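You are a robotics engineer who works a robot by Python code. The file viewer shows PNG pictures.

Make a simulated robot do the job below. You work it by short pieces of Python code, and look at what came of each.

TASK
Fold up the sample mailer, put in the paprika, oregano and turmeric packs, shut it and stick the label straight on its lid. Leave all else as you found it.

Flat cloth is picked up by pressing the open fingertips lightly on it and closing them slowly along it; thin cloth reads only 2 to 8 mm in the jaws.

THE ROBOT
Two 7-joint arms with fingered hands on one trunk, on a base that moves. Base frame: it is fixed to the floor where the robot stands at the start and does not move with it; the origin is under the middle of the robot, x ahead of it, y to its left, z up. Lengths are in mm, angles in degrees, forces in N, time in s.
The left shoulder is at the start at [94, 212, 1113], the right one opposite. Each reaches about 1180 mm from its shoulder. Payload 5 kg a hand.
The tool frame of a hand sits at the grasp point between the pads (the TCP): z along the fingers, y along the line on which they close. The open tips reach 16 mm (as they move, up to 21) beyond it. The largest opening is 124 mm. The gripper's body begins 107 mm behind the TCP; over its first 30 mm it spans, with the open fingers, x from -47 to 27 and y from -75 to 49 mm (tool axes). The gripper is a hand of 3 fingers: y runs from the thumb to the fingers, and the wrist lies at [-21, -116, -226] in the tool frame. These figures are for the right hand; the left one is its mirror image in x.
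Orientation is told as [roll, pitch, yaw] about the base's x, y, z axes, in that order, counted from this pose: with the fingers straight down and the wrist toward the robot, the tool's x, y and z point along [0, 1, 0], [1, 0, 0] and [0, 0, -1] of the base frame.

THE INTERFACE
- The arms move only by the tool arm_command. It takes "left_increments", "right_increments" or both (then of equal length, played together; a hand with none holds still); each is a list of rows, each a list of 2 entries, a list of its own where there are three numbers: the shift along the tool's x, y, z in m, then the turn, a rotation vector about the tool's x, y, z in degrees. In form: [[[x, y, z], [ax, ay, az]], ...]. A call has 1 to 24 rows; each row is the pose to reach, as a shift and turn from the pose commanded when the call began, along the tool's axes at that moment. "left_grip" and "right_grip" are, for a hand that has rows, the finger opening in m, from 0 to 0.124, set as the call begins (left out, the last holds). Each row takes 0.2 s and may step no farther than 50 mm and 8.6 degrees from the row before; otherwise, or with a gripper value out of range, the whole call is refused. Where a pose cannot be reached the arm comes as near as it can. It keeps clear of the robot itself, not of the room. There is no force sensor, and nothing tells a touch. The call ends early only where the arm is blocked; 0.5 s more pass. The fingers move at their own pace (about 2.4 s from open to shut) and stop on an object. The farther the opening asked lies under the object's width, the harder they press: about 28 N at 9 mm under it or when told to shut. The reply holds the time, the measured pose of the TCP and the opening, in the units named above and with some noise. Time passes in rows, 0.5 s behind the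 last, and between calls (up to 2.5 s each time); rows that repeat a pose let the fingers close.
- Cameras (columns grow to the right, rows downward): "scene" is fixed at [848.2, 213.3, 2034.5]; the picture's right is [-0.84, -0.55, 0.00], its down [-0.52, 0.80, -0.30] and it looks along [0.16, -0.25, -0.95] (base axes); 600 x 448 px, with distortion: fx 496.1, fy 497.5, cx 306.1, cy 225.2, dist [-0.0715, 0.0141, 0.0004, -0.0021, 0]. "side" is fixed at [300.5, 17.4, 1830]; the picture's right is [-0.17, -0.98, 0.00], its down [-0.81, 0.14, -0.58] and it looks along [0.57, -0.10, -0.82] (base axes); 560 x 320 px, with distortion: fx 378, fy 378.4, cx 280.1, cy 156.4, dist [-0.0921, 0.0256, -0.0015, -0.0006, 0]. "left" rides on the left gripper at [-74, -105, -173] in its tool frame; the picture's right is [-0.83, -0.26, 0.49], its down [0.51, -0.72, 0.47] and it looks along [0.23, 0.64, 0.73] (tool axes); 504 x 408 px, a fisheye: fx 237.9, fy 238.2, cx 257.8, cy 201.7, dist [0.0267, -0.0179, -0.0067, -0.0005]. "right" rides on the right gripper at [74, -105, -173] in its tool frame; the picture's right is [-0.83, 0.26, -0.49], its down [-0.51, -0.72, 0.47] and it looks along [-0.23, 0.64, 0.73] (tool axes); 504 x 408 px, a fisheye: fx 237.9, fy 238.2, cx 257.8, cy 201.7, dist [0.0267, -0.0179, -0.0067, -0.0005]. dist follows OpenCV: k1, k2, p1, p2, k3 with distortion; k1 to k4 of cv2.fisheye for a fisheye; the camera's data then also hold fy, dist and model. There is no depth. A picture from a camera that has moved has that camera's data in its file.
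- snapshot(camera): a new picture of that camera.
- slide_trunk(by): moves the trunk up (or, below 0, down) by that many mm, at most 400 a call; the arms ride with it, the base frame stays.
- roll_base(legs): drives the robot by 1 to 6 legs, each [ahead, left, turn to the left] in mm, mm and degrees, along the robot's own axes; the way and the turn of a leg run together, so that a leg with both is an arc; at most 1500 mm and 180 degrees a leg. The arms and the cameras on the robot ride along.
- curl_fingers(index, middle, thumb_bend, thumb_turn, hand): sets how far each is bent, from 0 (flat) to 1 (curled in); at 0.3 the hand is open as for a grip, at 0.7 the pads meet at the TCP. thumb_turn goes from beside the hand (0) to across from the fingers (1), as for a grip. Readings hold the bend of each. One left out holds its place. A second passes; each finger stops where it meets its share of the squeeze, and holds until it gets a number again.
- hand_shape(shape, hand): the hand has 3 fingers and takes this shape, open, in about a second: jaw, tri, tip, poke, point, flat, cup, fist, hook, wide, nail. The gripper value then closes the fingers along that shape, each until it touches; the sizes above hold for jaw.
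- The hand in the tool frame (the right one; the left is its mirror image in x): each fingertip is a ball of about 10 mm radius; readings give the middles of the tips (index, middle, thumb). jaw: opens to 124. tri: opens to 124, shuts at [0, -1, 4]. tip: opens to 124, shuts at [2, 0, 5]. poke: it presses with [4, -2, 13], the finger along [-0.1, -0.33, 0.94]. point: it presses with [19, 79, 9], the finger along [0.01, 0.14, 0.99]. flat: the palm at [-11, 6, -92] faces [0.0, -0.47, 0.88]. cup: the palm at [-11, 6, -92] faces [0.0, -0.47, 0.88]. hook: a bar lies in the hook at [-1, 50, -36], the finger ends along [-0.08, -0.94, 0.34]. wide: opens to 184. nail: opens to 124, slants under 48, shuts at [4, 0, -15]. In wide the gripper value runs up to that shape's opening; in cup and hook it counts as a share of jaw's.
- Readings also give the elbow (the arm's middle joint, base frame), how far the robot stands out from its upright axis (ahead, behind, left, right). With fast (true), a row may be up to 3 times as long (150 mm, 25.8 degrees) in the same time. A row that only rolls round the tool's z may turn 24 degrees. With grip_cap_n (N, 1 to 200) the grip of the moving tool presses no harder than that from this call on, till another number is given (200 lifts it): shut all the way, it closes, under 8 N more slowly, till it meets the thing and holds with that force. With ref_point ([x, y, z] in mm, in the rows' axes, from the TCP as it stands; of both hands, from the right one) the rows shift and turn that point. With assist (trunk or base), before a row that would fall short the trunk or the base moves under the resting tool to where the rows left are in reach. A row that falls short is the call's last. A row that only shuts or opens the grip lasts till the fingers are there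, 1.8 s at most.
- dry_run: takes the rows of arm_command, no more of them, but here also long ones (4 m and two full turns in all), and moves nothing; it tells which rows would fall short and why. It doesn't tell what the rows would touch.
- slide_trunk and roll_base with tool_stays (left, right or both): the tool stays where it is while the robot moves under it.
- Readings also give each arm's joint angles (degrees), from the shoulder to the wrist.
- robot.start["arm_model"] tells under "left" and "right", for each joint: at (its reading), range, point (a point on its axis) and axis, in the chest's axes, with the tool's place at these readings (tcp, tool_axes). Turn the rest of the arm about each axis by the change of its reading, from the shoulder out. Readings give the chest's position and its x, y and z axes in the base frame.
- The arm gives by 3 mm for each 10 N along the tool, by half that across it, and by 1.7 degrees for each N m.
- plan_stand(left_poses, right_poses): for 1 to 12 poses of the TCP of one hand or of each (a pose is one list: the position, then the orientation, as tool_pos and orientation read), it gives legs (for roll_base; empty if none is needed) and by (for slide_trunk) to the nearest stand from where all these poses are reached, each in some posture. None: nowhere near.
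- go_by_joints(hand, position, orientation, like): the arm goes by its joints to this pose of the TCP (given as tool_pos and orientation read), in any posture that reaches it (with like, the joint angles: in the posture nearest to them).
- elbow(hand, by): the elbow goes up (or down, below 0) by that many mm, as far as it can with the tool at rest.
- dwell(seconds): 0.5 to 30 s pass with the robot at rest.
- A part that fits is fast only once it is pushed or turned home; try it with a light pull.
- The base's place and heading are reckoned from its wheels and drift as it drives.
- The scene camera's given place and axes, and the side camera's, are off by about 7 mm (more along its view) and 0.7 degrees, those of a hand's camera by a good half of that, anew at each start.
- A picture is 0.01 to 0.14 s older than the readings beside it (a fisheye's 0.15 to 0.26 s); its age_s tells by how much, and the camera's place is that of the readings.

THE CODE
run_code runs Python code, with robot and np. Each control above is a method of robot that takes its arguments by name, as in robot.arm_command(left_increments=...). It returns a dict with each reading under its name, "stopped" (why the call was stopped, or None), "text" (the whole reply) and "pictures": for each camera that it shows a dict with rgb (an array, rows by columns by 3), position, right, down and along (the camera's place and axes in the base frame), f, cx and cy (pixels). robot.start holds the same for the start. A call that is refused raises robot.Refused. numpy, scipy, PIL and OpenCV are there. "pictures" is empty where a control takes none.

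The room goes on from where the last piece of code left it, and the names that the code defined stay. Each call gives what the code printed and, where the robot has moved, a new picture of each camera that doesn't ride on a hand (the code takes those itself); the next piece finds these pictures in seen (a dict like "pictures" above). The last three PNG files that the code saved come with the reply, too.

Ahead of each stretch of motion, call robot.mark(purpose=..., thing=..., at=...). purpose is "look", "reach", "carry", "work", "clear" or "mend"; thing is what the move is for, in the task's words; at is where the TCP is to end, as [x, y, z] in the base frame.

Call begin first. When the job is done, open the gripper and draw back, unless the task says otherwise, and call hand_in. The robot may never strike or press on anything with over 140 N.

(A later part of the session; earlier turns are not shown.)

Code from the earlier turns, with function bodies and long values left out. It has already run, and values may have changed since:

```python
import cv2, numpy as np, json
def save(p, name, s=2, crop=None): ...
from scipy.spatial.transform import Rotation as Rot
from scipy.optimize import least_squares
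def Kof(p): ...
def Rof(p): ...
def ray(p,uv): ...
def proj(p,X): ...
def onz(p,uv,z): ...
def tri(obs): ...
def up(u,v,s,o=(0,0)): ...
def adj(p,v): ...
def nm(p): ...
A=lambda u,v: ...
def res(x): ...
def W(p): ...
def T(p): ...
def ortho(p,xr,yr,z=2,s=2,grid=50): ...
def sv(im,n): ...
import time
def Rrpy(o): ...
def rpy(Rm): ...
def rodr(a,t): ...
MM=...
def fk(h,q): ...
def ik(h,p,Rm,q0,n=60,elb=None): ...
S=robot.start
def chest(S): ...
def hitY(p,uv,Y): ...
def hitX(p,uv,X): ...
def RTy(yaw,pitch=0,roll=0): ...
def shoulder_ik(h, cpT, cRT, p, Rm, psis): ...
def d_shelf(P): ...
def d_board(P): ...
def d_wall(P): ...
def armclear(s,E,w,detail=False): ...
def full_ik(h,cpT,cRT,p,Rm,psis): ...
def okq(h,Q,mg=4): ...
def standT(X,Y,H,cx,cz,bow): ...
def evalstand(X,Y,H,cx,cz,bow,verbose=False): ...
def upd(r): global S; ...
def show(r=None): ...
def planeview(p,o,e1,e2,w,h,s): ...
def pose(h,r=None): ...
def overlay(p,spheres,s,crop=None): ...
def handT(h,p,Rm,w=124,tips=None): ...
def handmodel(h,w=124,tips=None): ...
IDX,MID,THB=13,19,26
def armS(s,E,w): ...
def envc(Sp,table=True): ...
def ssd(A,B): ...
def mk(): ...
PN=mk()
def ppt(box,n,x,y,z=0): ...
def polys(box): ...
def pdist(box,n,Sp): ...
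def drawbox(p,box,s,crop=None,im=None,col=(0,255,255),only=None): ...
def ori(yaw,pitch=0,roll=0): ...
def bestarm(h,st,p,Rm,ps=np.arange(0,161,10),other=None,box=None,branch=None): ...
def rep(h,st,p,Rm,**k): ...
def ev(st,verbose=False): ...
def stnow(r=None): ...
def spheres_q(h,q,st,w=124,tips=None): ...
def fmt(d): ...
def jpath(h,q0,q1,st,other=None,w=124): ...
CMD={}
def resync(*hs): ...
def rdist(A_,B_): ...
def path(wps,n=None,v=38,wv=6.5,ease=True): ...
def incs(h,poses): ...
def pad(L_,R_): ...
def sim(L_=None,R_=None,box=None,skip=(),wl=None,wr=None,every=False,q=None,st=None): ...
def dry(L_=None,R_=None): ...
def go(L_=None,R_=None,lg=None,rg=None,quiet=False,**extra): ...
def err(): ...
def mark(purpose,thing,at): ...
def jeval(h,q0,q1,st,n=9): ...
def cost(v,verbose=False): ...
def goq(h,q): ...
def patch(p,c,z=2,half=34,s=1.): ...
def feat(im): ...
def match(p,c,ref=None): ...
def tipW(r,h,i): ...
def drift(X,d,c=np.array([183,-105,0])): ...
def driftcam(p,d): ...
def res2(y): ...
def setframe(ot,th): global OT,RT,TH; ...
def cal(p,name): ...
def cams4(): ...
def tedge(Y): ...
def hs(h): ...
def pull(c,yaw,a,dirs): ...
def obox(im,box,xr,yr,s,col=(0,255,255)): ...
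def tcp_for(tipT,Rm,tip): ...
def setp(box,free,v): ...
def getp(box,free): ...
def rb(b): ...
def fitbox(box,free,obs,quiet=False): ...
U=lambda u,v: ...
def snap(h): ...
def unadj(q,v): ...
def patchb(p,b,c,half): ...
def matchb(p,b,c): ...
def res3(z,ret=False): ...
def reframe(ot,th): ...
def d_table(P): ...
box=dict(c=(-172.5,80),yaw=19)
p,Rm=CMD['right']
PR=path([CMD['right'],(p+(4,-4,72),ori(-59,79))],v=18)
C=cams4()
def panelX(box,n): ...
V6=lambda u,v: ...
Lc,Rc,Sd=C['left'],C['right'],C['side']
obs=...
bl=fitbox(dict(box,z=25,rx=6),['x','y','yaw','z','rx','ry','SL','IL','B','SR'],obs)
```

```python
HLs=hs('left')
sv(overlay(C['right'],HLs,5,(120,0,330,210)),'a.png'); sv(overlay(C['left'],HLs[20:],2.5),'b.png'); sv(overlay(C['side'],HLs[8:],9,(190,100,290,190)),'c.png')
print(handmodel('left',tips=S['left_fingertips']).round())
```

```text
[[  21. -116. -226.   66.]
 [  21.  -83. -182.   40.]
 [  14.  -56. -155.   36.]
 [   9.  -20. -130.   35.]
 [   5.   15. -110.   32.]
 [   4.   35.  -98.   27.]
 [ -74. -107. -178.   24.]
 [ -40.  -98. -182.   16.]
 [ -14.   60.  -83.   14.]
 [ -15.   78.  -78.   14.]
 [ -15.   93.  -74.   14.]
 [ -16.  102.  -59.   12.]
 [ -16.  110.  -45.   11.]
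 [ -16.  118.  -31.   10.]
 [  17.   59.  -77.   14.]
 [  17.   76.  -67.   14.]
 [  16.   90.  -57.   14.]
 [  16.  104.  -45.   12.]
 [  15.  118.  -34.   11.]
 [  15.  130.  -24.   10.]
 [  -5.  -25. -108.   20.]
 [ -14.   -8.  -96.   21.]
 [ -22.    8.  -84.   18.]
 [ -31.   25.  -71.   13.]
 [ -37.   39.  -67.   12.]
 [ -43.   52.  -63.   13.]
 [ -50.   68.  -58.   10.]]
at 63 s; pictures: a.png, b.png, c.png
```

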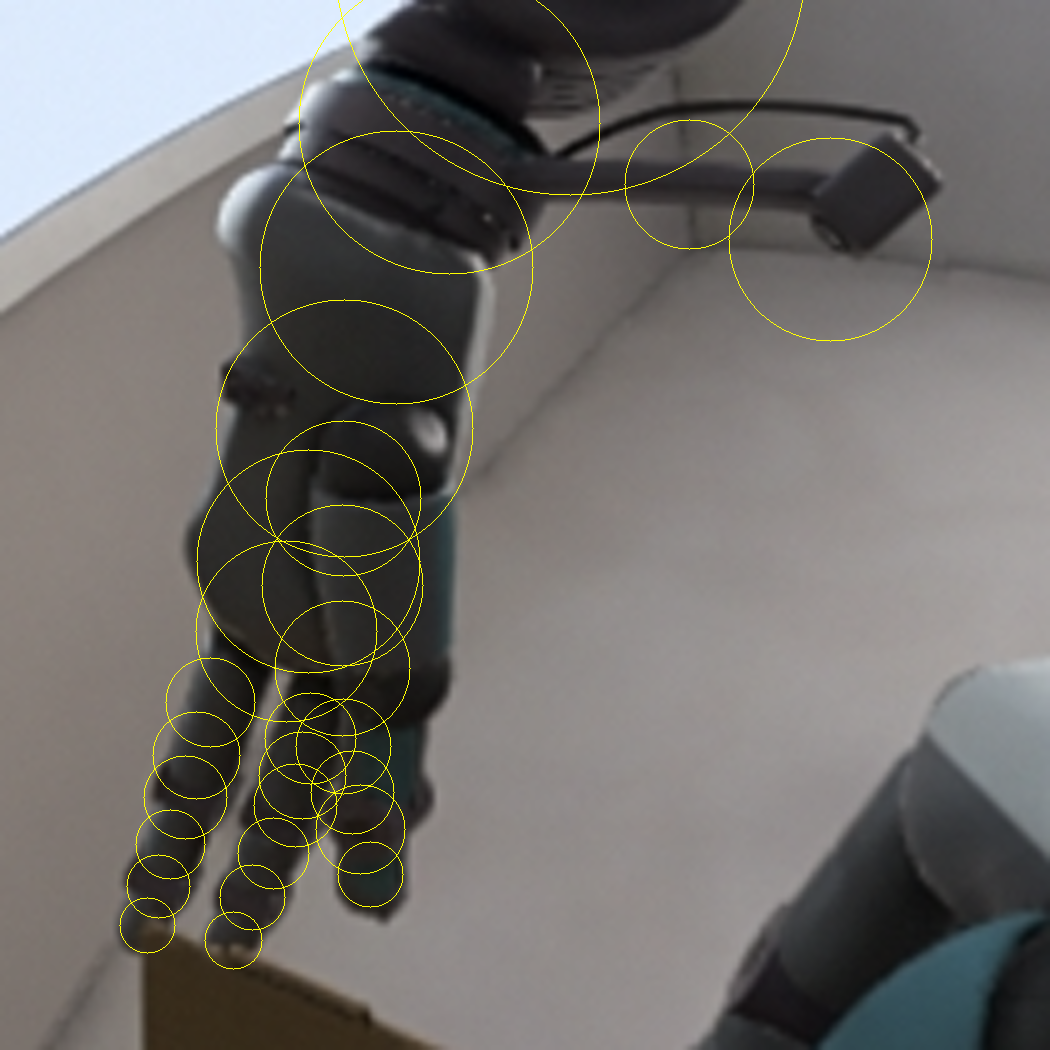

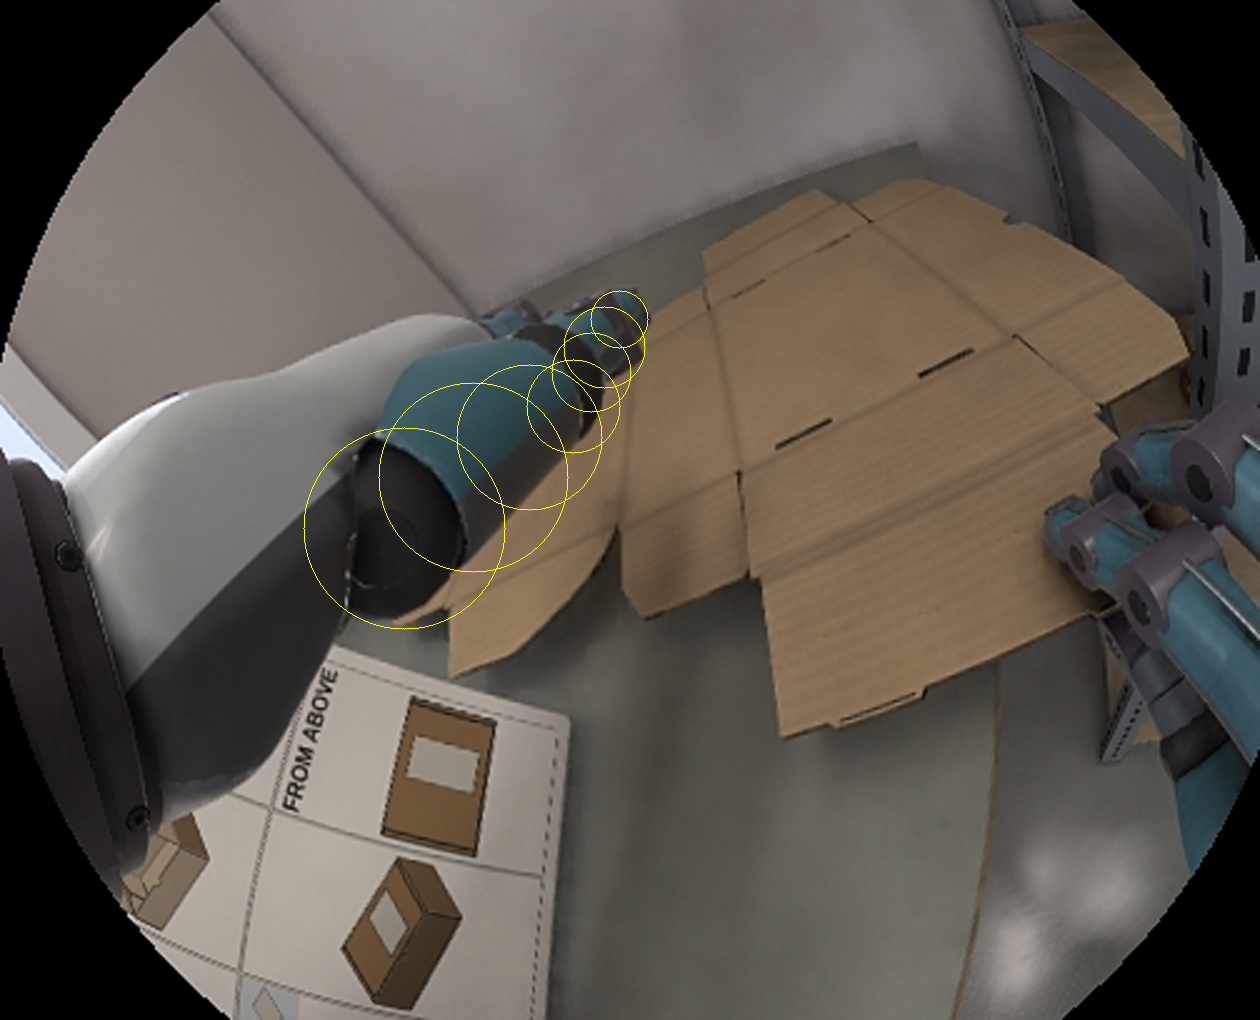

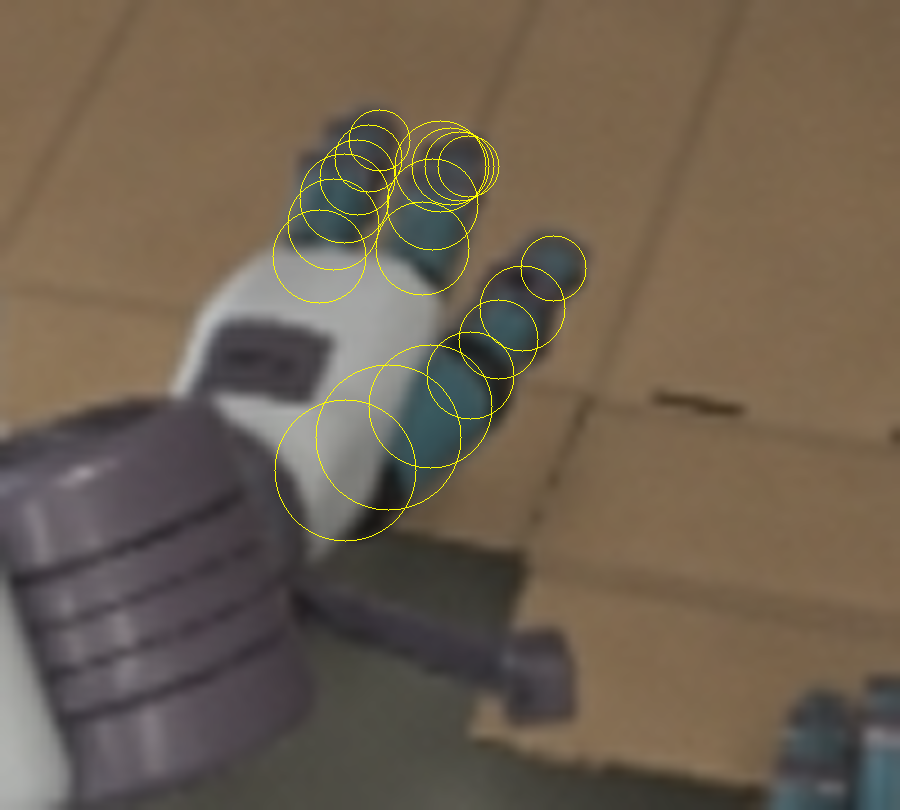

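```python
_hm=handmodel
from functools import lru_cache
@lru_cache(None)
def _hmc(h,w,tips):
    m=_hm(h,w,None if tips is None else np.array(tips).reshape(3,3)); sg=1 if h=='right' else -1
    m[6]=(sg*78,-111,-184,22); m[7]=(sg*42,-98,-186,14)
    return np.r_[m,[(-sg*38,-68,-168,18)]]
def handmodel(h,w=124,tips=None): return _hmc(h,float(w),None if tips is None else tuple(np.ravel(tips).round(1)))
FLAT={'left':[[-16.2,118,-31.2],[14.7,130.5,-23.5],[-50.2,68.5,-58.1]],'right':[[16.2,118,-31.2],[-14.7,130.5,-23.5],[50.2,68.5,-58.1]]}
class BoxD:
    def __init__(s,box,names=None):
        s.box=box; s.n=names or list(PN); s.X={n:panelX(box,n) for n in s.n}
        s.R=np.array([s.X[n][0] for n in s.n]); s.t=np.array([s.X[n][1] for n in s.n])
        pg=[np.array(PN[n][3],float) for n in s.n]; pg=[q if np.sum(q[:,0]*np.roll(q[:,1],-1)-q[:,1]*np.roll(q[:,0],-1))>0 else q[::-1] for q in pg]
        s.a=np.array([np.r_[q,[q[-1]]*(6-len(q))] if len(q)<6 else q for q in pg]); s.e=np.roll(s.a,-1,1)-s.a; s.ee=np.maximum((s.e**2).sum(2),1e-9)
    def local(s,P): return np.einsum('nkj,nji->nki',P[None]-s.t[:,None],s.R)
    def d(s,Sp,side=None):
        Lc=s.local(Sp[:,:3]); v=Lc[:,:,None,:2]-s.a[:,None]; e=s.e[:,None]
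        tt=np.clip((v*e).sum(3)/s.ee[:,None],0,1); dd=np.linalg.norm(v-tt[...,None]*e,axis=3).min(2)
        ins=((e[...,0]*v[...,1]-e[...,1]*v[...,0])>=-1e-9).all(2)
        D=np.hypot(np.where(ins,0,dd),Lc[...,2])
        if side:
            for i,n in enumerate(s.n):
                if n in side: D[i]=np.where(ins[i]&(Lc[i,:,2]*side[n]<0)&(abs(Lc[i,:,2])<45),-np.minimum(abs(Lc[i,:,2]),dd[i]),D[i])
        return D-Sp[None,:,3]-0.8
def d_tab2(P): return np.hypot(np.maximum(tedge(P[:,1])-P[:,0],0),np.maximum(np.maximum(P[:,2],0),-90-P[:,2]))+np.where((P[:,0]>tedge(P[:,1]))&(P[:,2]<0)&(P[:,2]>-90),np.maximum(P[:,2],tedge(P[:,1])-P[:,0]),0)
def hinge(x,m): return np.maximum(0,m-x)
def state(h,q,st,tips):
    p,Rm,P,Ax=fk(h,q); P=st[0]+P@st[1].T; p=st[0]+st[1]@p; Rm=st[1]@Rm; m=handmodel(h,tips=tips)
    return p,Rm,np.c_[p+m[:,:3]@Rm.T,m[:,3]],armS(P[1],P[3],P[5])
def common(h,q,H_,A_,other=None,mt=3,st=None,mo=30):
    Sp=np.r_[H_,A_[2:]]; P=Sp[:,:3]; rg=MM[h]['rng']
    mtab=np.r_[np.full(8,15),np.full(19,mt),15,np.full(len(A_)-2,30)]
    r=[hinge(d_shelf(P)-Sp[:,3],45)*.5,hinge(d_board(P)-Sp[:,3],35)*.5,hinge(d_wall(P)-Sp[:,3],40)*.5,hinge(d_tab2(P)-Sp[:,3],mtab),hinge(q-rg[:,0],12),hinge(rg[:,1]-q,12),[hinge(q[3],25)*.5,hinge(78-q[1],0),hinge(q[1],-8)*.5]]
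    if other is not None: r.append(hinge((np.linalg.norm(P[:,None]-other[None,:,:3],axis=2)-other[None,:,3]).min(1)-Sp[:,3],mo)*.7)
    return np.concatenate(r)
def opt(h,Q0,fs,q_start=None,w1=0.15,w2=0.3,nfev=30):
    Q0=np.array(Q0,float); N=len(Q0); I=np.eye(N)
    D1=np.diff(I,axis=0); D2=np.diff(I,2,axis=0); Dm=np.kron(np.r_[w1*D1,w2*D2] if N>2 else w1*D1,np.eye(7))
    def f(v):
        Q=v.reshape(N,7); r=[fs[i](Q[i]) for i in range(N)]+[Dm@v]
        if q_start is not None: r.append(w1*(Q[0]-q_start))
        return np.concatenate(r)
    def J(v):
        Q=v.reshape(N,7); B=[]
        for i in range(N):
            r0_=fs[i](Q[i]); Ji=np.zeros((len(r0_),7*N))
            for k in range(7):
                q=Q[i].copy(); q[k]+=1e-3; Ji[:,7*i+k]=(fs[i](q)-r0_)/1e-3
            B.append(Ji)
        B.append(Dm)
        if q_start is not None: B.append(w1*np.eye(7,7*N))
        return np.vstack(B)
    so=least_squares(f,Q0.ravel(),jac=J,max_nfev=nfev); return so.x.reshape(N,7),so.cost
def rerr(Rm,Rg): return np.degrees(Rot.from_matrix(Rm@Rg.T).as_rotvec())
def ikT(h,p,Rm,q0,st=None):
    st=st or stnow(); return ik(h,st[1].T@(np.array(p,float)-st[0]),st[1].T@Rm,q0)[0]
def qnow(h): return np.array(S[h+'_joint angles'])
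def report(h,Q,boxes,tips,other=None,st=None,side=None,th=12):
    st=st or stnow()
    for i,q in enumerate(Q):
        p,Rm,H_,A_=state(h,q,st,tips); Sp=np.r_[H_,A_[2:]]; c={k:v for k,v in envc(Sp).items() if v<45}
        b=boxes[i] if isinstance(boxes,list) else boxes
        bd=BoxD(b); D=bd.d(Sp,side)
        s=' '.join(f'{n}:{D[j].min():.0f}#{D[j].argmin()}' for j,n in enumerate(bd.n) if D[j].min()<th)
        o=other[i] if isinstance(other,list) else other
        if o is not None: c['oth']=ssd(Sp,o)
        Rb,tb=panelX(dict(c=b['c'],yaw=b.get('yaw',0),z=0),'base')
        print(i,'idx',((H_[IDX,:3]-tb)@Rb).round().astype(int),'wr',((H_[0,:3]-tb)@Rb).round().astype(int),q.round().astype(int),fmt(c),'|',s)
def posesQ(h,Q,st=None):
    st=st or stnow(); return [(st[0]+st[1]@fk(h,q)[0],st[1]@fk(h,q)[1]) for q in Q]
st=stnow(); box=dict(c=(-173,79),yaw=19)
def bp(b,x,y,z=0): return ppt(dict(c=b['c'],yaw=b.get('yaw',0),z=0),'base',x,y,z)
# holder: right flat hand
for hd,pt in((-30,10),(-40,10),(-40,0)):
    Rm=ori(hd,pt); p=tcp_for(bp(box,30,60,10),Rm,FLAT['right'][1]); q=ikT('right',p,Rm,qnow('right'))
    report('right',[q],dict(box,B=130),FLAT['right'],th=25)
Rm=ori(-71,20); p=tcp_for(bp(box,160,85,14),Rm,FLAT['left'][0]); qe=ikT('left',p,Rm,qnow('left'))
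report('left',[qe],bl,FLAT['left']); report('left',[qe],dict(box,B=20),FLAT['left'],side={n:-1 for n in('B','lid','dL','eBL')})
```

```text
0 idx [44 91 15] wr [-157  266  167] [ 48  13 -44 100  12 -66  23] table:-0 | base:-2#19 B:-7#10 lid:-5#10 eBL:-6#10 SL:20#25 dL:-4#10
0 idx [49 88 15] wr [-119  295  167] [ 41   1 -36 100  -4 -71  22] table:0 | base:-2#19 B:-14#10 lid:-4#10 eBL:-11#10 SL:20#25 dL:-2#9
0 idx [50 87 18] wr [-102  268  213] [ 44  -3 -32  98  -1 -84  17] table:0 | base:-2#19 B:-11#11 lid:-4#10 eBL:-11#25 dL:-19#4
0 idx [160  86  14] wr [197 372 117] [ 81  63 -94 101   0 -26  84] board:-8 table:1 | B:-6#11 lid:-11#11 eBL:-4#9 dL:-11#14
0 idx [160  85  14] wr [197 371 117] [ 81  63 -94 101   0 -26  84] board:-8 table:1 | B:-0#12 lid:-13#11 eBL:-13#26 dL:-25#10
at 63 s; pictures: none, as the robot has not moved
```

```python
def holdR(x,y=55,hd=-32,pt=10,press=0):
    Rm=ori(hd,pt); tips=np.array(FLAT['right']); 
    # roll a little so that both finger tips are level
    for k in range(5):
        dz=(Rm@(tips[0]-tips[1])); ax=np.cross(dz,[0,0,1.]); ax/=np.linalg.norm(ax)
        Rm=rodr(ax,-np.arcsin(dz[2]/np.linalg.norm(dz)))@Rm
    return tcp_for(bp(box,x,y,10.3-press),Rm,tips[:2].mean(0)),Rm
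TH_B=[18,28,40,52,64,76,88,100,112,122,130]
hx=lambda th: np.interp(th,[70,115],[25,-8])
QH=[ikT('right',*holdR(hx(t)),qnow('right')) for t in TH_B]
OT_=[np.r_[state('right',q,st,FLAT['right'])[2:]] for q in QH]
def mkf(th,oth):
    b=dict(box,B=th); bd=BoxD(b,['B','lid','eBL','dL','tuck','SL','IL','base']); side={n:-1 for n in('B','lid','dL','eBL')}
    def f(q):
        p,Rm,H_,A_=state('left',q,st,FLAT['left']); Sp=np.r_[H_,A_[8:]]; D=bd.d(Sp,side); Lc=bd.local(H_[[IDX,MID,THB],:3])[1]
        r=[3*D[:2,8:20].min()], hinge(D[:2,20:].min(0),4), hinge(D[:2,:8].min(0),10), 0.4*hinge(D[2:4].min(0),-6 if th<50 else 2), hinge(D[4:].min(0),4), [0.3*hinge(88-Lc[0,1],0),0.3*hinge(Lc[0,0],165),0.3*hinge(Lc[2,0],112)*(th<45),0.3*hinge(205-Lc[0,0],0)], common('left',q,H_,A_,oth)
        return np.concatenate(r)
    return f
Q0=[];q=qe
for th in TH_B:
    b=dict(box,B=th); Rm=rodr(bp(box,0,-1)-bp(box,0,0),np.radians(min(th,110)*0.7))@ori(-66,24)
    q=ikT('left',tcp_for(ppt(b,'lid',175,85,-18),Rm,FLAT['left'][0]),Rm,q); Q0.append(q)
t0_=time.time(); QB,cst=opt('left',Q0,[mkf(t,o) for t,o in zip(TH_B,OT_)]); print(cst,time.time()-t0_)
report('left',QB,[dict(box,B=t) for t in TH_B],FLAT['left'],OT_,side={n:-1 for n in('B','lid','dL','eBL')})
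report('right',QH[::2],[dict(box,B=t) for t in TH_B[::2]],FLAT['right'],th=25)
```

```text
88.18933138132067 1.2708051204681396
0 idx [171 104  10] wr [146 387 127] [ 108   57 -130  108   -5  -46  101] board:34 table:0 oth:84 | B:6#11 lid:-0#12 eBL:-9#25 dL:-17#10
1 idx [163  99  14] wr [146 382 133] [ 107   58 -127  107   -4  -46   93] board:34 table:3 oth:79 | B:-0#11 lid:2#11 eBL:-2#10 dL:-11#10
2 idx [187  90  52] wr [160 377 157] [ 107   60 -124  108   -5  -48   85] board:34 table:34 oth:105 | lid:0#11 eBL:6#26 dL:-14#5
3 idx [155  83  37] wr [135 370 142] [ 104   58 -122  108   -8  -52   75] board:34 table:14 oth:77 | B:0#10 lid:1#10 eBL:1#10 dL:-3#10
4 idx [151  72  62] wr [129 365 152] [ 103   58 -120  108  -13  -56   66] board:35 table:32 oth:83 | B:11#10 lid:0#10 dL:-2#5
5 idx [135  62  79] wr [112 358 156] [ 102   57 -117  109  -17  -59   57] board:35 table:31 oth:82 | lid:0#10 dL:0#5
6 idx [116  57  89] wr [ 89 355 155] [ 101   55 -116  109  -20  -64   49] board:36 table:28 oth:80 | lid:0#10 dL:3#5
7 idx [95 54 95] wr [ 64 354 151] [ 100   53 -115  110  -23  -69   43] board:38 table:24 oth:71 | lid:-0#10 dL:4#9
8 idx [ 73  54 100] wr [ 39 355 146] [  99   51 -116  111  -26  -74   38] board:38 table:21 oth:61 | B:8#26 lid:0#10 eBL:10#26 dL:4#9
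9 idx [ 50  58 104] wr [ 15 361 142] [  99   49 -116  112  -28  -78   34] board:38 table:19 oth:47 | B:4#26 lid:0#10 eBL:4#26 dL:2#10
10 idx [ 24  66 111] wr [ -8 370 142] [  98   48 -116  114  -29  -81   33] board:38 table:24 oth:31 | B:4#26 lid:0#10 eBL:5#26 dL:-1#26
0 idx [33 70 10] wr [-152  273  148] [ 46  11 -42  99   1 -64  20] table:0 | base:-2#19 SL:6#25 TL:24#21
1 idx [33 70 10] wr [-152  273  148] [ 46  11 -42  99   1 -64  20] table:0 | base:-2#19 SL:6#25 TL:24#21
2 idx [33 70 10] wr [-152  273  148] [ 46  11 -42  99   1 -64  20] table:0 | base:-2#19 SL:6#25 TL:24#21
3 idx [20 70 10] wr [-165  273  148] [ 45  13 -43 100   2 -64  20] table:0 | base:-2#19 eFL:22#21 SL:6#25 TL:24#21
4 idx [ 2 70 10] wr [-183  273  148] [ 45  15 -43 102   3 -64  21] table:0 | base:-2#19 eFL:17#22 SL:6#25 TL:24#22
5 idx [ 0 70 10] wr [-185  273  148] [ 45  16 -43 102   4 -64  21] table:0 | base:-2#19 eFL:16#22 SL:6#25 TL:24#22
at 63 s; pictures: none, as the robot has not moved
```

```python
def mkf(th,oth):
    b=dict(box,B=th); bd=BoxD(b,['B','lid','eBL','dL','tuck','SL','IL','base']); side={n:-1 for n in('B','lid','dL','eBL')}
    def f(q):
        p,Rm,H_,A_=state('left',q,st,FLAT['left']); Sp=np.r_[H_,A_[8:]]; D=bd.d(Sp,side); Lc=bd.local(H_[[IDX,MID,THB],:3])[1]
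        r=[3*D[:2,8:20].min()], hinge(D[:2,20:].min(0),4), hinge(D[:2,:8].min(0),10), 0.2*hinge(D[2:4].min(0),-8 if th<50 else 0), hinge(D[4:].min(0),4), [0.4*(Lc[0,1]-np.interp(th,[18,64],[95,72])),0.6*(Lc[0,0]-np.interp(th,[18,130],[172,182])),0.3*hinge(Lc[2,0],112)*(th<45)], common('left',q,H_,A_,oth)
        return np.concatenate(r)
    return f
QH=[ikT('right',*holdR(hx(t),pt=6),qnow('right')) for t in TH_B]; OT_=[np.r_[state('right',q,st,FLAT['right'])[2:]] for q in QH]
QB,cst=opt('left',QB,[mkf(t,o) for t,o in zip(TH_B,OT_)],w2=0.6); print(cst)
sideB={n:-1 for n in('B','lid','dL','eBL')}
report('left',QB,[dict(box,B=t) for t in TH_B],FLAT['left'],OT_,side=sideB)
bl2=dict(bl,z=bl['z']+9,rx=bl['rx']+2.1)
pR2=(CMD['right'][0]+(1,-2,20),ori(-59,77)); oth=np.r_[state('right',ikT('right',*pR2,qnow('right')),st,S['right_fingertips'])[2:]]
pe,Re=posesQ('left',QB[:1])[0]; te=pe+Re@FLAT['left'][0]
tg=[bp(box,160,222,75),bp(box,160,222,30),bp(box,163,195,16),bp(box,167,150,13)]
bd=BoxD(bl2)
def mke(t,last=False):
    def f(q):
        p,Rm,H_,A_=state('left',q,st,FLAT['left']); Sp=np.r_[H_,A_[8:]]; D=bd.d(Sp,sideB)
        return np.concatenate([0.5*(H_[IDX,:3]-t),hinge(D.min(0),6),common('left',q,H_,A_,oth)])
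    return f
QE,cst=opt('left',[QB[0]]*5,[mke(t) for t in tg]+[lambda q:5*(q-QB[0])]); print(cst)
report('left',QE,bl2,FLAT['left'],oth,side=sideB,th=20)
rep('left',st,*CMD['left'],ps=np.arange(70,141,10)); print([ (st[0]+st[1]@fk('left',q)[2][3]).round() for q in (qnow('left'),QE[0],QE[-1])])
```

```text
22.46027388421335
0 idx [176  99  10] wr [140 381 127] [ 107   57 -128  107   -3  -48  101] board:35 table:0 oth:82 | B:7#11 lid:-0#12 eBL:-9#25 dL:-23#10
1 idx [178  90  17] wr [141 375 126] [ 106   56 -127  106   -5  -51   94] board:35 table:3 oth:88 | B:8#10 lid:0#11 eBL:4#25 dL:-14#10
2 idx [177  84  33] wr [140 372 131] [ 106   57 -126  107   -8  -53   88] board:35 table:12 oth:90 | lid:0#10 eBL:12#25 dL:-6#10
3 idx [170  78  53] wr [135 370 140] [ 106   57 -125  107  -11  -56   81] board:37 table:27 oth:89 | lid:0#10 dL:-5#5
4 idx [157  72  74] wr [125 368 149] [ 106   57 -123  109  -14  -58   74] board:40 table:35 oth:84 | lid:0#10 dL:-3#5
5 idx [137  72  91] wr [111 370 158] [ 105   57 -122  110  -17  -61   67] board:44 table:38 oth:80 | lid:0#10 eBL:10#26 dL:-0#10
6 idx [114  72 102] wr [ 94 372 164] [ 105   56 -121  112  -19  -63   60] table:41 oth:77 | B:10#26 lid:0#10 eBL:7#26 dL:-1#10
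7 idx [ 88  72 109] wr [ 75 373 167] [ 105   55 -121  113  -21  -65   53] table:41 oth:69 | B:8#26 lid:0#10 eBL:4#26 dL:-1#10
8 idx [ 62  72 108] wr [ 56 373 167] [ 104   54 -120  114  -23  -67   46] table:40 oth:59 | B:5#26 lid:0#10 eBL:0#26 dL:-2#10
9 idx [ 41  72 104] wr [ 38 372 164] [ 104   52 -120  115  -25  -69   39] table:37 oth:47 | B:4#26 lid:0#10 eBL:-1#26 dL:-2#10
10 idx [25 72 97] wr [ 23 372 159] [ 103   50 -120  115  -26  -71   33] table:34 oth:35 | B:4#26 lid:0#10 eBL:-2#26 dL:-2#10
14.730282024660259
0 idx [160 223  75] wr [132 504 193] [ 115   72 -135  127  -11  -59   63] oth:72 | 
1 idx [160 223  30] wr [134 497 164] [ 113   69 -135  124   -9  -57   69] board:35 table:12 oth:53 | 
2 idx [160 195  18] wr [136 470 152] [ 111   66 -134  120   -8  -55   77] board:32 table:3 oth:42 | 
3 idx [166 152  14] wr [138 430 141] [ 109   61 -131  114   -5  -52   88] board:32 table:3 oth:55 | eBL:5#10 dL:10#17
4 idx [176 100  10] wr [140 381 127] [ 107   57 -128  107   -3  -48  101] board:35 table:0 oth:68 | B:8#10 lid:10#11 eBL:1#10 dL:-5#10
left [-140.  330.   95.] 70:27b 80:31b 90:43b 100:72b 110:110b 120:139b 130:166b 140:186b [-33 139  18 121  13 -37 123]
[array([-60., 885., 402.]), array([-65., 935., 440.]), array([-57., 809., 409.])]
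at 63 s; pictures: none, as the robot has not moved
```

```python
mark('reach','sample mailer',pe)
r=upd(robot.elbow(hand='left',by=75)); resync('left'); show()
WE=posesQ('left',QE); WE=[(p+(0,0,2),Rm) for p,Rm in WE]
PL=path([CMD['left'],(WE[0][0]+(5,-10,45),WE[0][1])]+WE[1:],v=28)
PR=path([CMD['right'],pR2],n=4)
q=sim(PL,PR,bl2,wl=FLAT['left']); dry(PL,PR)
PB=path([(p+(0,0,2*(i<2)),Rm) for i,(p,Rm) in enumerate(posesQ('left',QB))],v=14)
sim(PB,None,q=q,wl=FLAT['left'])
```

```text
t 65.1 stopped: None base [183.6, -105.3, -8.7]
left T [-140.2  329.6   94.8] [  0.1 -10.2 -62.1] w 119.1 flat q [ 120   63 -123  121   29  -48   83] elb [-54. 857. 474.]
right T [-294.7  308.    74.6] [ -0.5 -79.2 -58.5] w 0.1 jaw q [  20    3  -46  101 -116  -49  102] elb [-871.  582.  -29.]
20 rows | l.lim:12@11 l.board:30@19 l.table:3@19 r.lim:24@3 r.table:64@0 r.IL:-10@0 arms:44@14 l.dL:-8@19 l.eBL:-3@17 l.lid:7@19 l.B:6@19
  q {'left': [103, 58, -123, 107, -2, -48, 98], 'right': [19, 1, -44, 104, -112, -46, 96]}
  dry: every row is in reach
22 rows | l.lim:8@21 l.board:30@0 l.table:5@0 arms:-4@21
  q {'left': [117, 43, -139, 115, -22, -76, 45], 'right': [19, 1, -44, 104, -112, -46, 96]}
at 65 s; pictures: scene, side
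```

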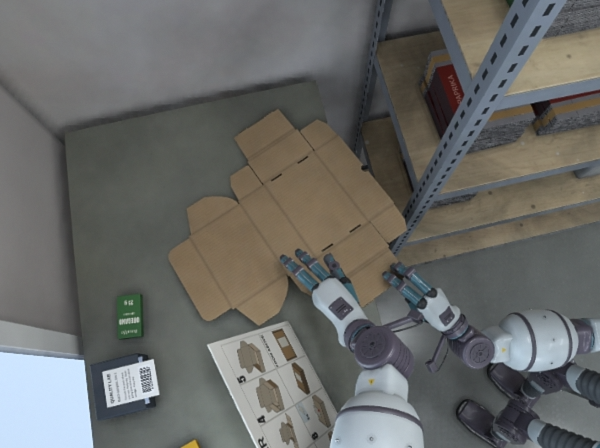

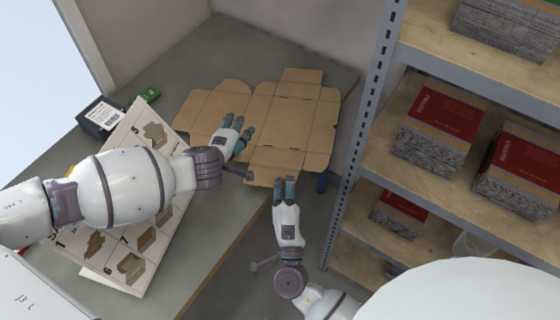

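```python
go(PL,PR)
C=cams4()
save(C['left'],'a.png',2); save(C['right'],'b.png',2); save(C['side'],'c.png',5,(140,40,380,260))
```

```text
t 69.5 stopped: None base [183.6, -105.4, -8.7]
left T [-66.1 333.7 -48.8] [ 10.8 -17.8 -63.6] w 119.1 flat q [  96   60 -113  108    0  -48   91] elb [-62. 844. 372.]
right T [-292.7  306.1   94.2] [  0.2 -77.2 -59.1] w 0.1 jaw q [  21    3  -47  104 -109  -48   95] elb [-867.  580.  -25.]
  left meas-cmd [-1.2  0.8  0.2] [0.1 0.1 0.2] tips [[-17, 118, -31], [15, 130, -24], [-51, 69, -58]]
  right meas-cmd [-0.8  0.4 -0.8] [-0.1 -0.1  0.1] tips [[12, 8, 4], [-15, 7, 5], [2, -9, 5]]
at 70 s; pictures: scene, side, a.png, b.png, c.png
```

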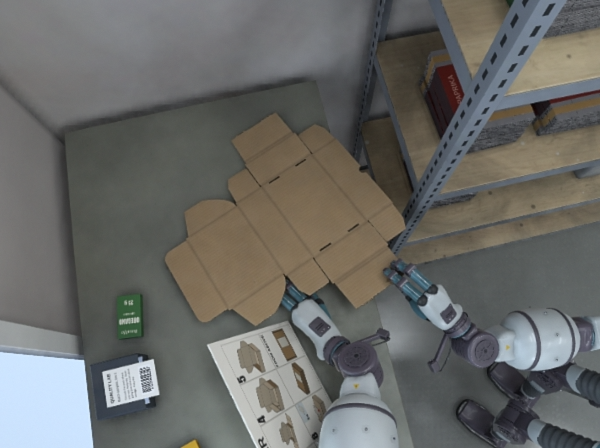

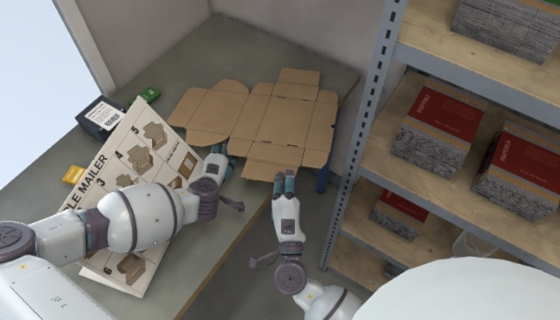

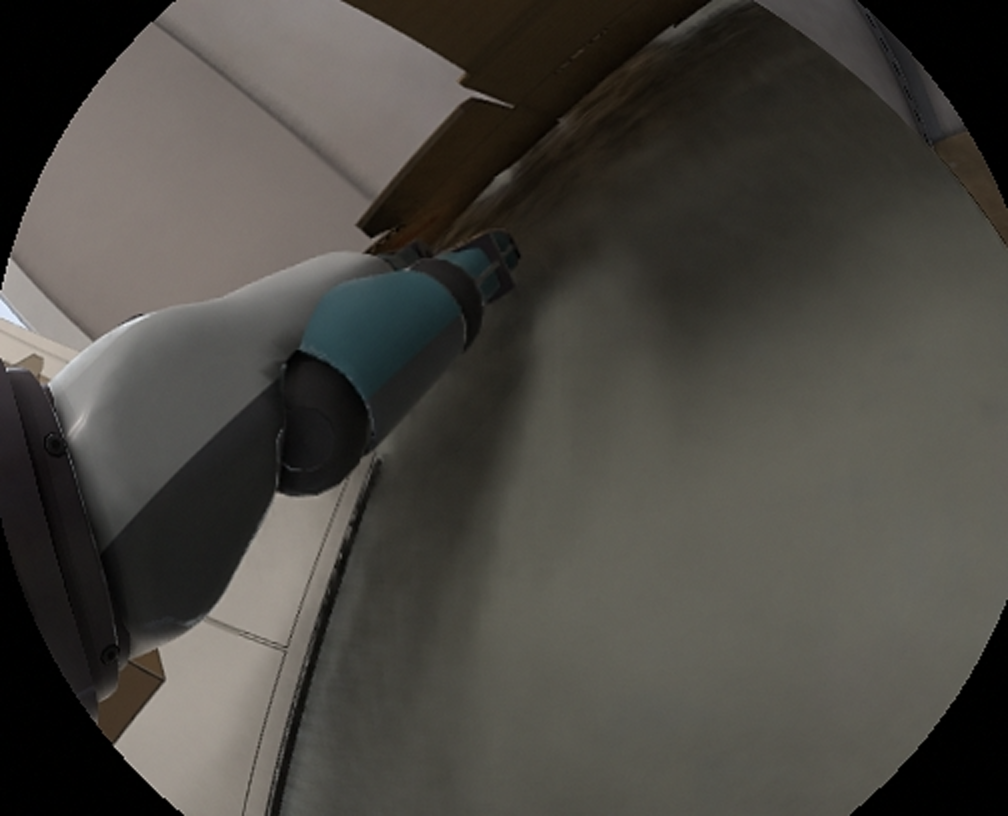

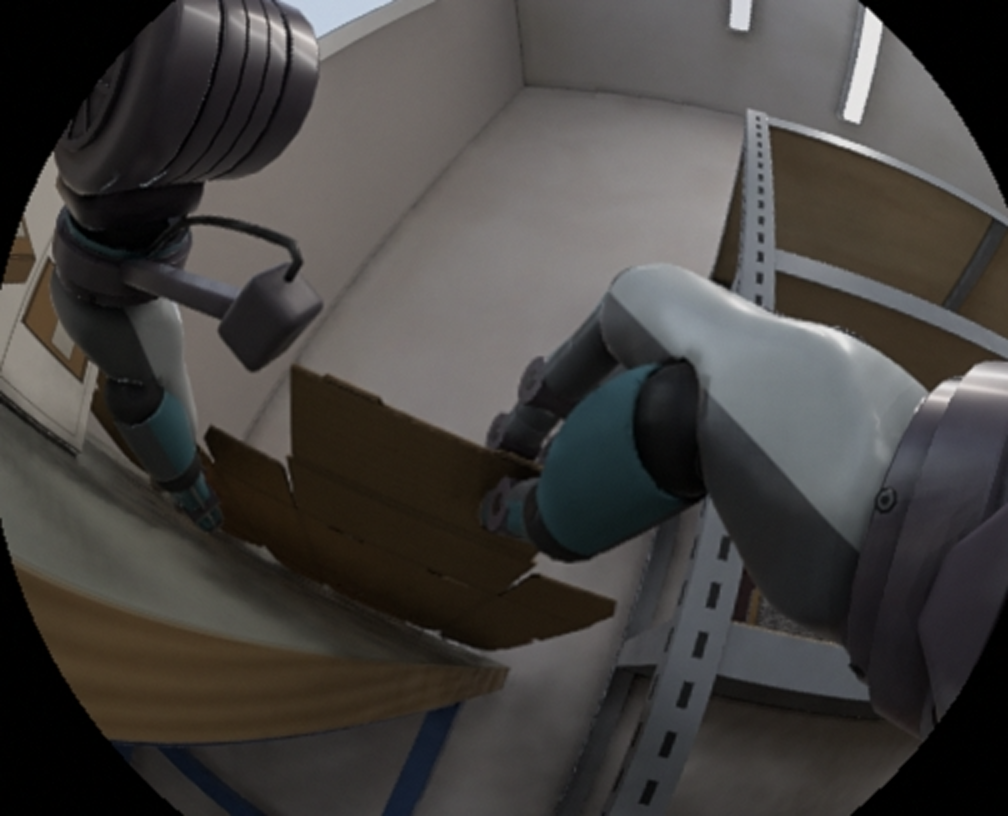

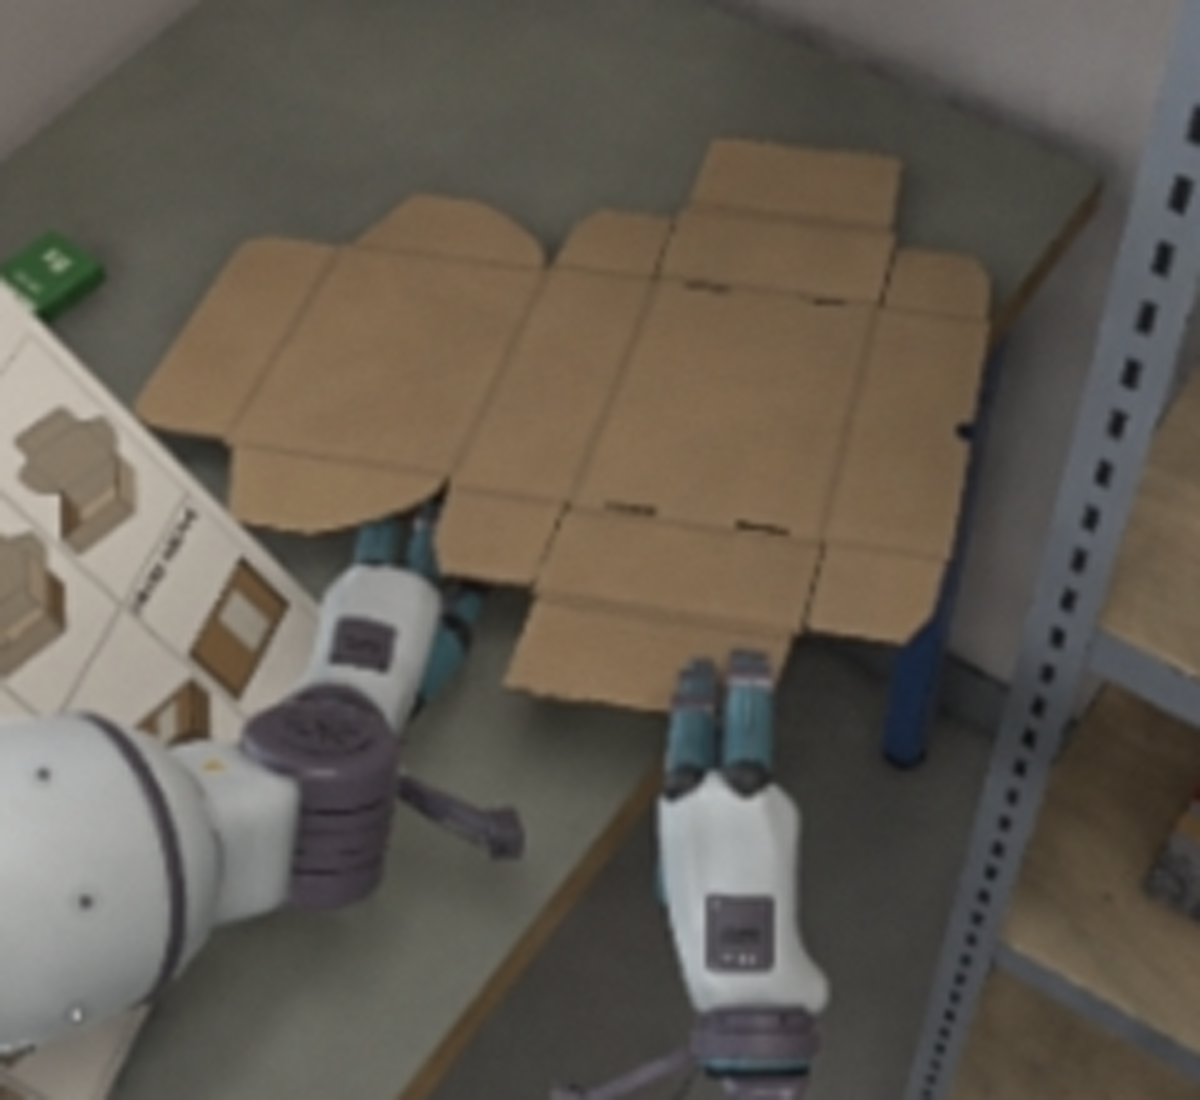

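```python
p,Rm=CMD['right']; Rr=ori(-59,88)
mark('clear','sample mailer',p+(-30,45,-70))
PR=path([CMD['right'],(p+(-4,6,-68),Rr)],v=20); go(None,PR,quiet=True)
p=CMD['right'][0]
go(None,[(p,Rr)]*2+path([(p,Rr),(p-Rr[:,2]*50+(0,0,-4),Rr)],n=4),rg=30)
r=upd(robot.hand_shape(shape='flat',hand='right'))
C=cams4(); Sd=C['side']; Sc=C['scene']
sv(drawbox(Sc,box,5,(150,100,430,340)),'a.png'); sv(drawbox(Sd,box,6,(160,50,360,220)),'b.png')
```

```text
t 74.5 stopped: None base [183.6, -105.3, -8.7]
left T [-66.8 333.6 -48.4] [ 10.9 -17.9 -63.7] w 0.0 flat q [  96   60 -113  108   -1  -48   91] elb [-62. 841. 371.]
right T [-322.3  354.5   24.2] [  2.7 -88.2 -61.6] w 31.0 jaw q [  23    8  -56   92 -124  -66  112] elb [-897.  552.  -25.]
  left meas-cmd [-1.9  0.7  0.6] [ 0.  -0.   0.1] tips [[-16, 119, -30], [15, 128, -20], [-51, 69, -58]]
  right meas-cmd [-0.7 -0.  -0.5] [-0.1 -0.2  0.1] tips [[9, 26, 5], [-16, 25, 4], [-1, -26, 3]]
at 75 s; pictures: scene, side, a.png, b.png
```

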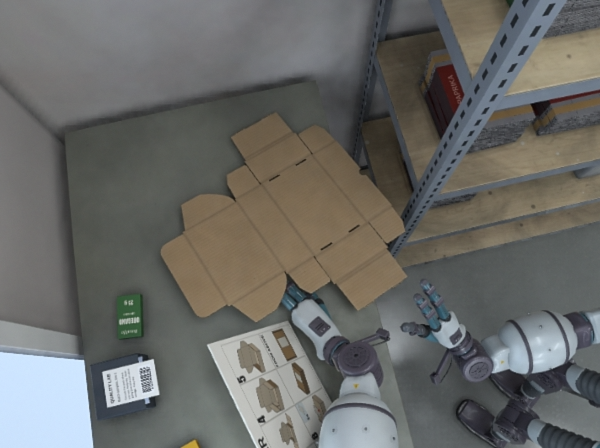

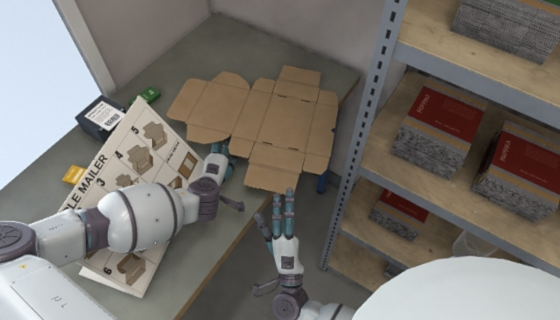

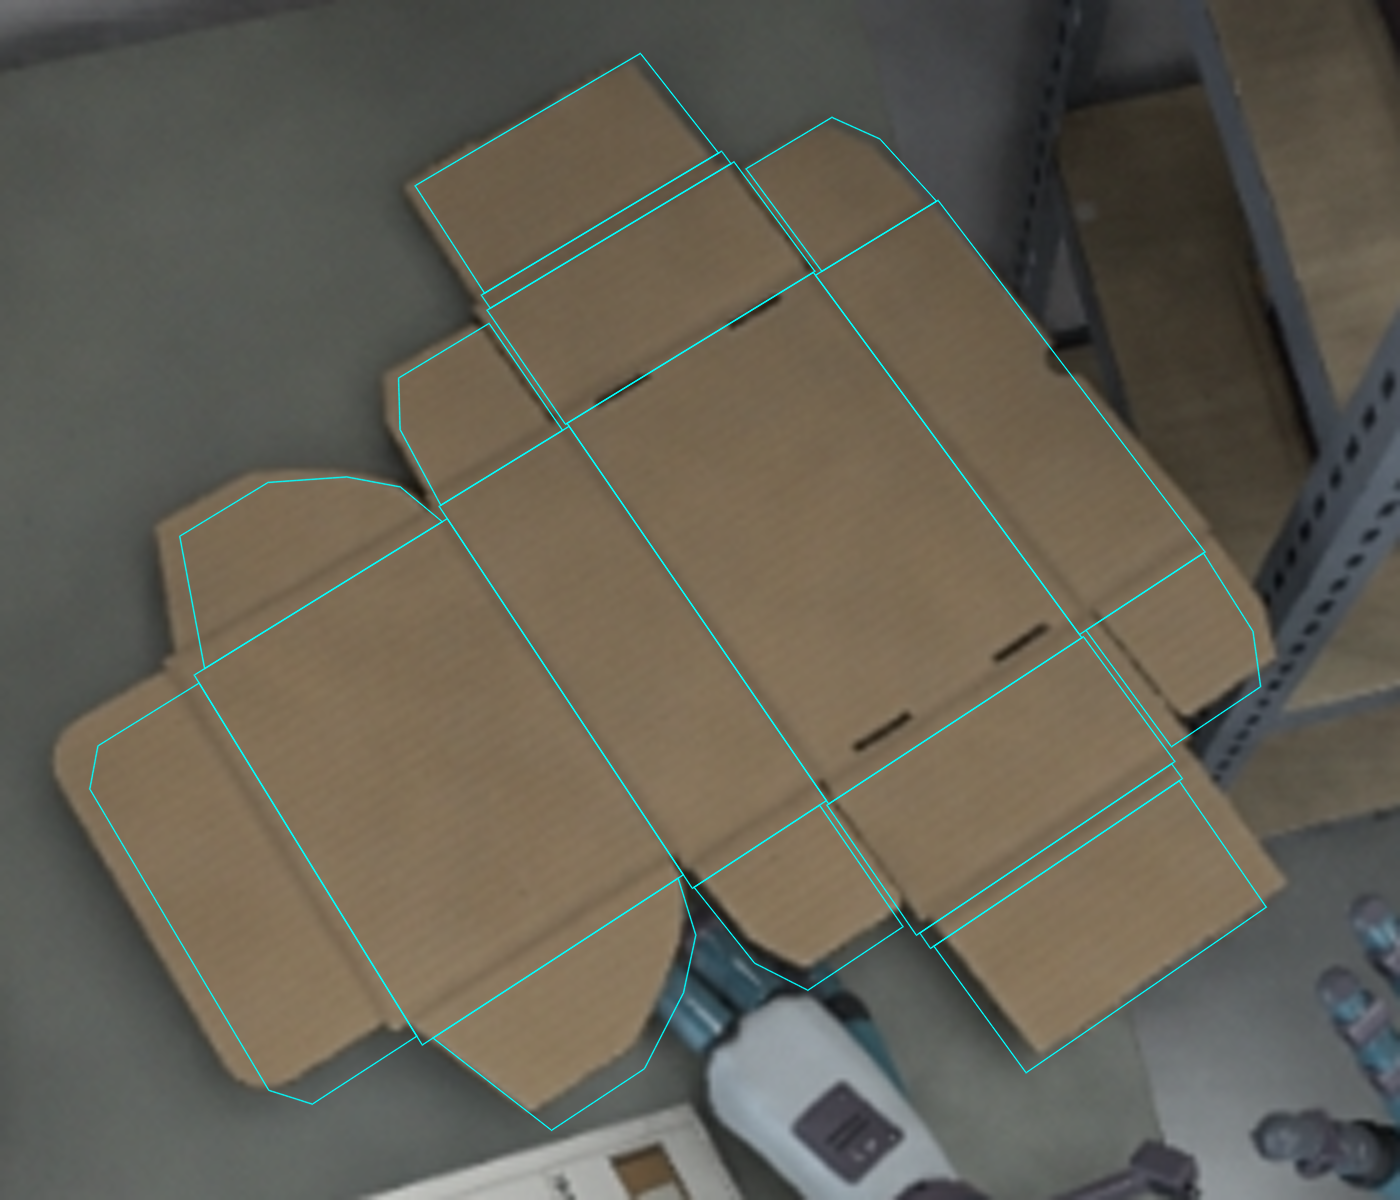

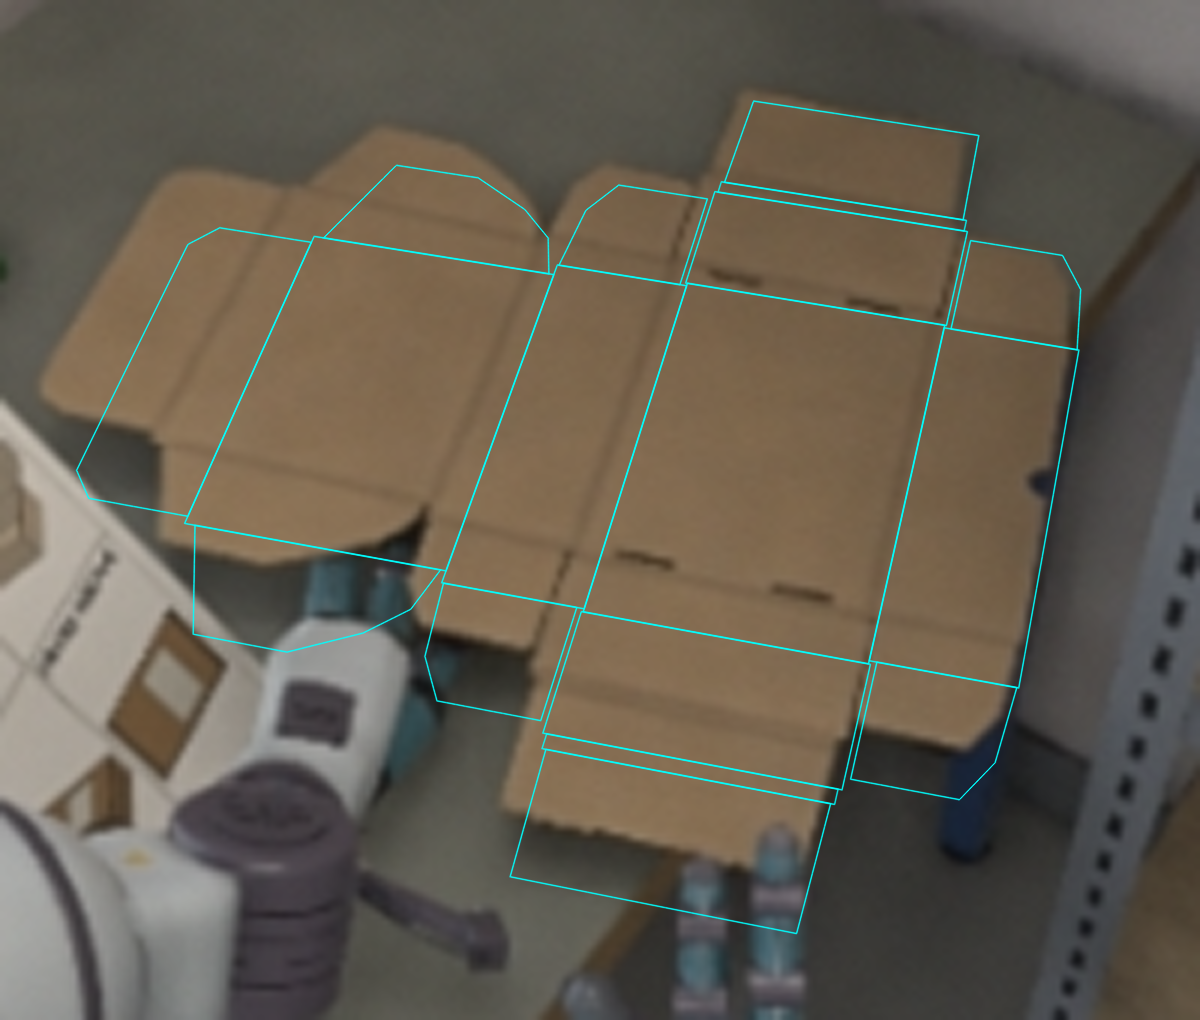

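```python
V5=lambda u,v:up(u,v,5,(150,100))
obs=[(Sc,'base',(40.5,115.3),V5(882,732)),(Sc,'base',(-40.5,115.3),V5(1020,643)),(Sc,'base',(40.5,-115.3),V5(623,389)),(Sc,'base',(-40.5,-115.3),V5(755,311)),(Sc,'IL',(71,280),V5(1040,1051)),(Sc,'IL',(-71,280),V5(1287,882)),(Sc,'dL',(272,178),V5(533,1108)),(Sc,'dR',(272,-178),V5(157,529)),(Sc,'IR',(71,-280),V5(405,186)),
(Sd,'base',(40.5,115.3),V6(646,559)),(Sd,'base',(-40.5,115.3),V6(802,592)),(Sd,'base',(40.5,-115.3),V6(734,276)),(Sd,'base',(-40.5,-115.3),V6(873,304)),(Sd,'IL',(71,280),V6(503,808)),(Sd,'IR',(71,-280),V6(741,92)),(Sd,'dR',(272,-178),V6(380,127)),(Sd,'dL',(272,178),V6(160,538))]
bl=fitbox(bl,['x','y','yaw','z','rx','ry','B','dL'],obs)
print([ppt(bl,n,*q).round().tolist() for n,q in(('IL',(-71,280)),('IL',(71,280)),('base',(25,55)),('eFL',(-135,190)))])
box=dict(c=(bl['c'][0],bl['c'][1]),yaw=bl['yaw'])
ph,Rhh=holdR(25,pt=6); oth=np.r_[state('left',qnow('left'),st,FLAT['left'])[2:]]
p,Rm=CMD['right']
PR=path([(p,Rm),(p+(-10,0,45),ori(-52,60)),(ph+(-50,35,95),ori(-38,22)),(ph+(-4,3,62),Rhh)])
q=sim(None,PR,bl,wr=FLAT['right'],every=True); dry(None,PR)
```

```text
{'c': (-170.3, 82.2), 'yaw': 19.6, 'z': 30.5, 'rx': 5.6, 'ry': -1.3, 'SL': 2.6, 'IL': 6.7, 'B': 4.2, 'SR': 2.8, 'dL': 13.1} res [[0.3, 1.6], [0.3, 1.1], [-0.3, 0.0], [-0.2, -0.7], [-0.3, -0.6], [0.5, -2.2], [0.1, -0.2], [0.4, -0.6], [-0.4, 0.1], [-0.5, 2.1], [-0.4, 1.4], [0.1, 0.3], [0.1, -0.4], [-0.9, -1.9], [-0.1, -0.6], [-0.2, 0.3], [0.4, 0.1]]
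[[-331.0, 318.0, 72.0], [-197.0, 366.0, 75.0], [-165.0, 142.0, 36.0], [-361.0, 215.0, 46.0]]
0 r.lim:31 arms:47
1 r.lim:32 arms:53
2 r.lim:31 arms:59
3 r.lim:30
4 r.lim:28
5 r.lim:26
6 r.lim:24
7 r.lim:22
8 r.lim:20
9 r.lim:20
10 r.lim:22
11 r.lim:23
12 r.lim:26
13 r.lim:28
14 r.lim:32
15 r.lim:32
16 r.lim:30 r.base:22
17 rows | r.lim:20@8 r.shelf:68@16 r.table:62@16 arms:47@0 r.base:22@16
  q {'left': [96, 60, -113, 108, 0, -48, 91], 'right': [48, 7, -39, 104, 2, -77, 14]}
  dry: every row is in reach
at 75 s; pictures: scene, side
```

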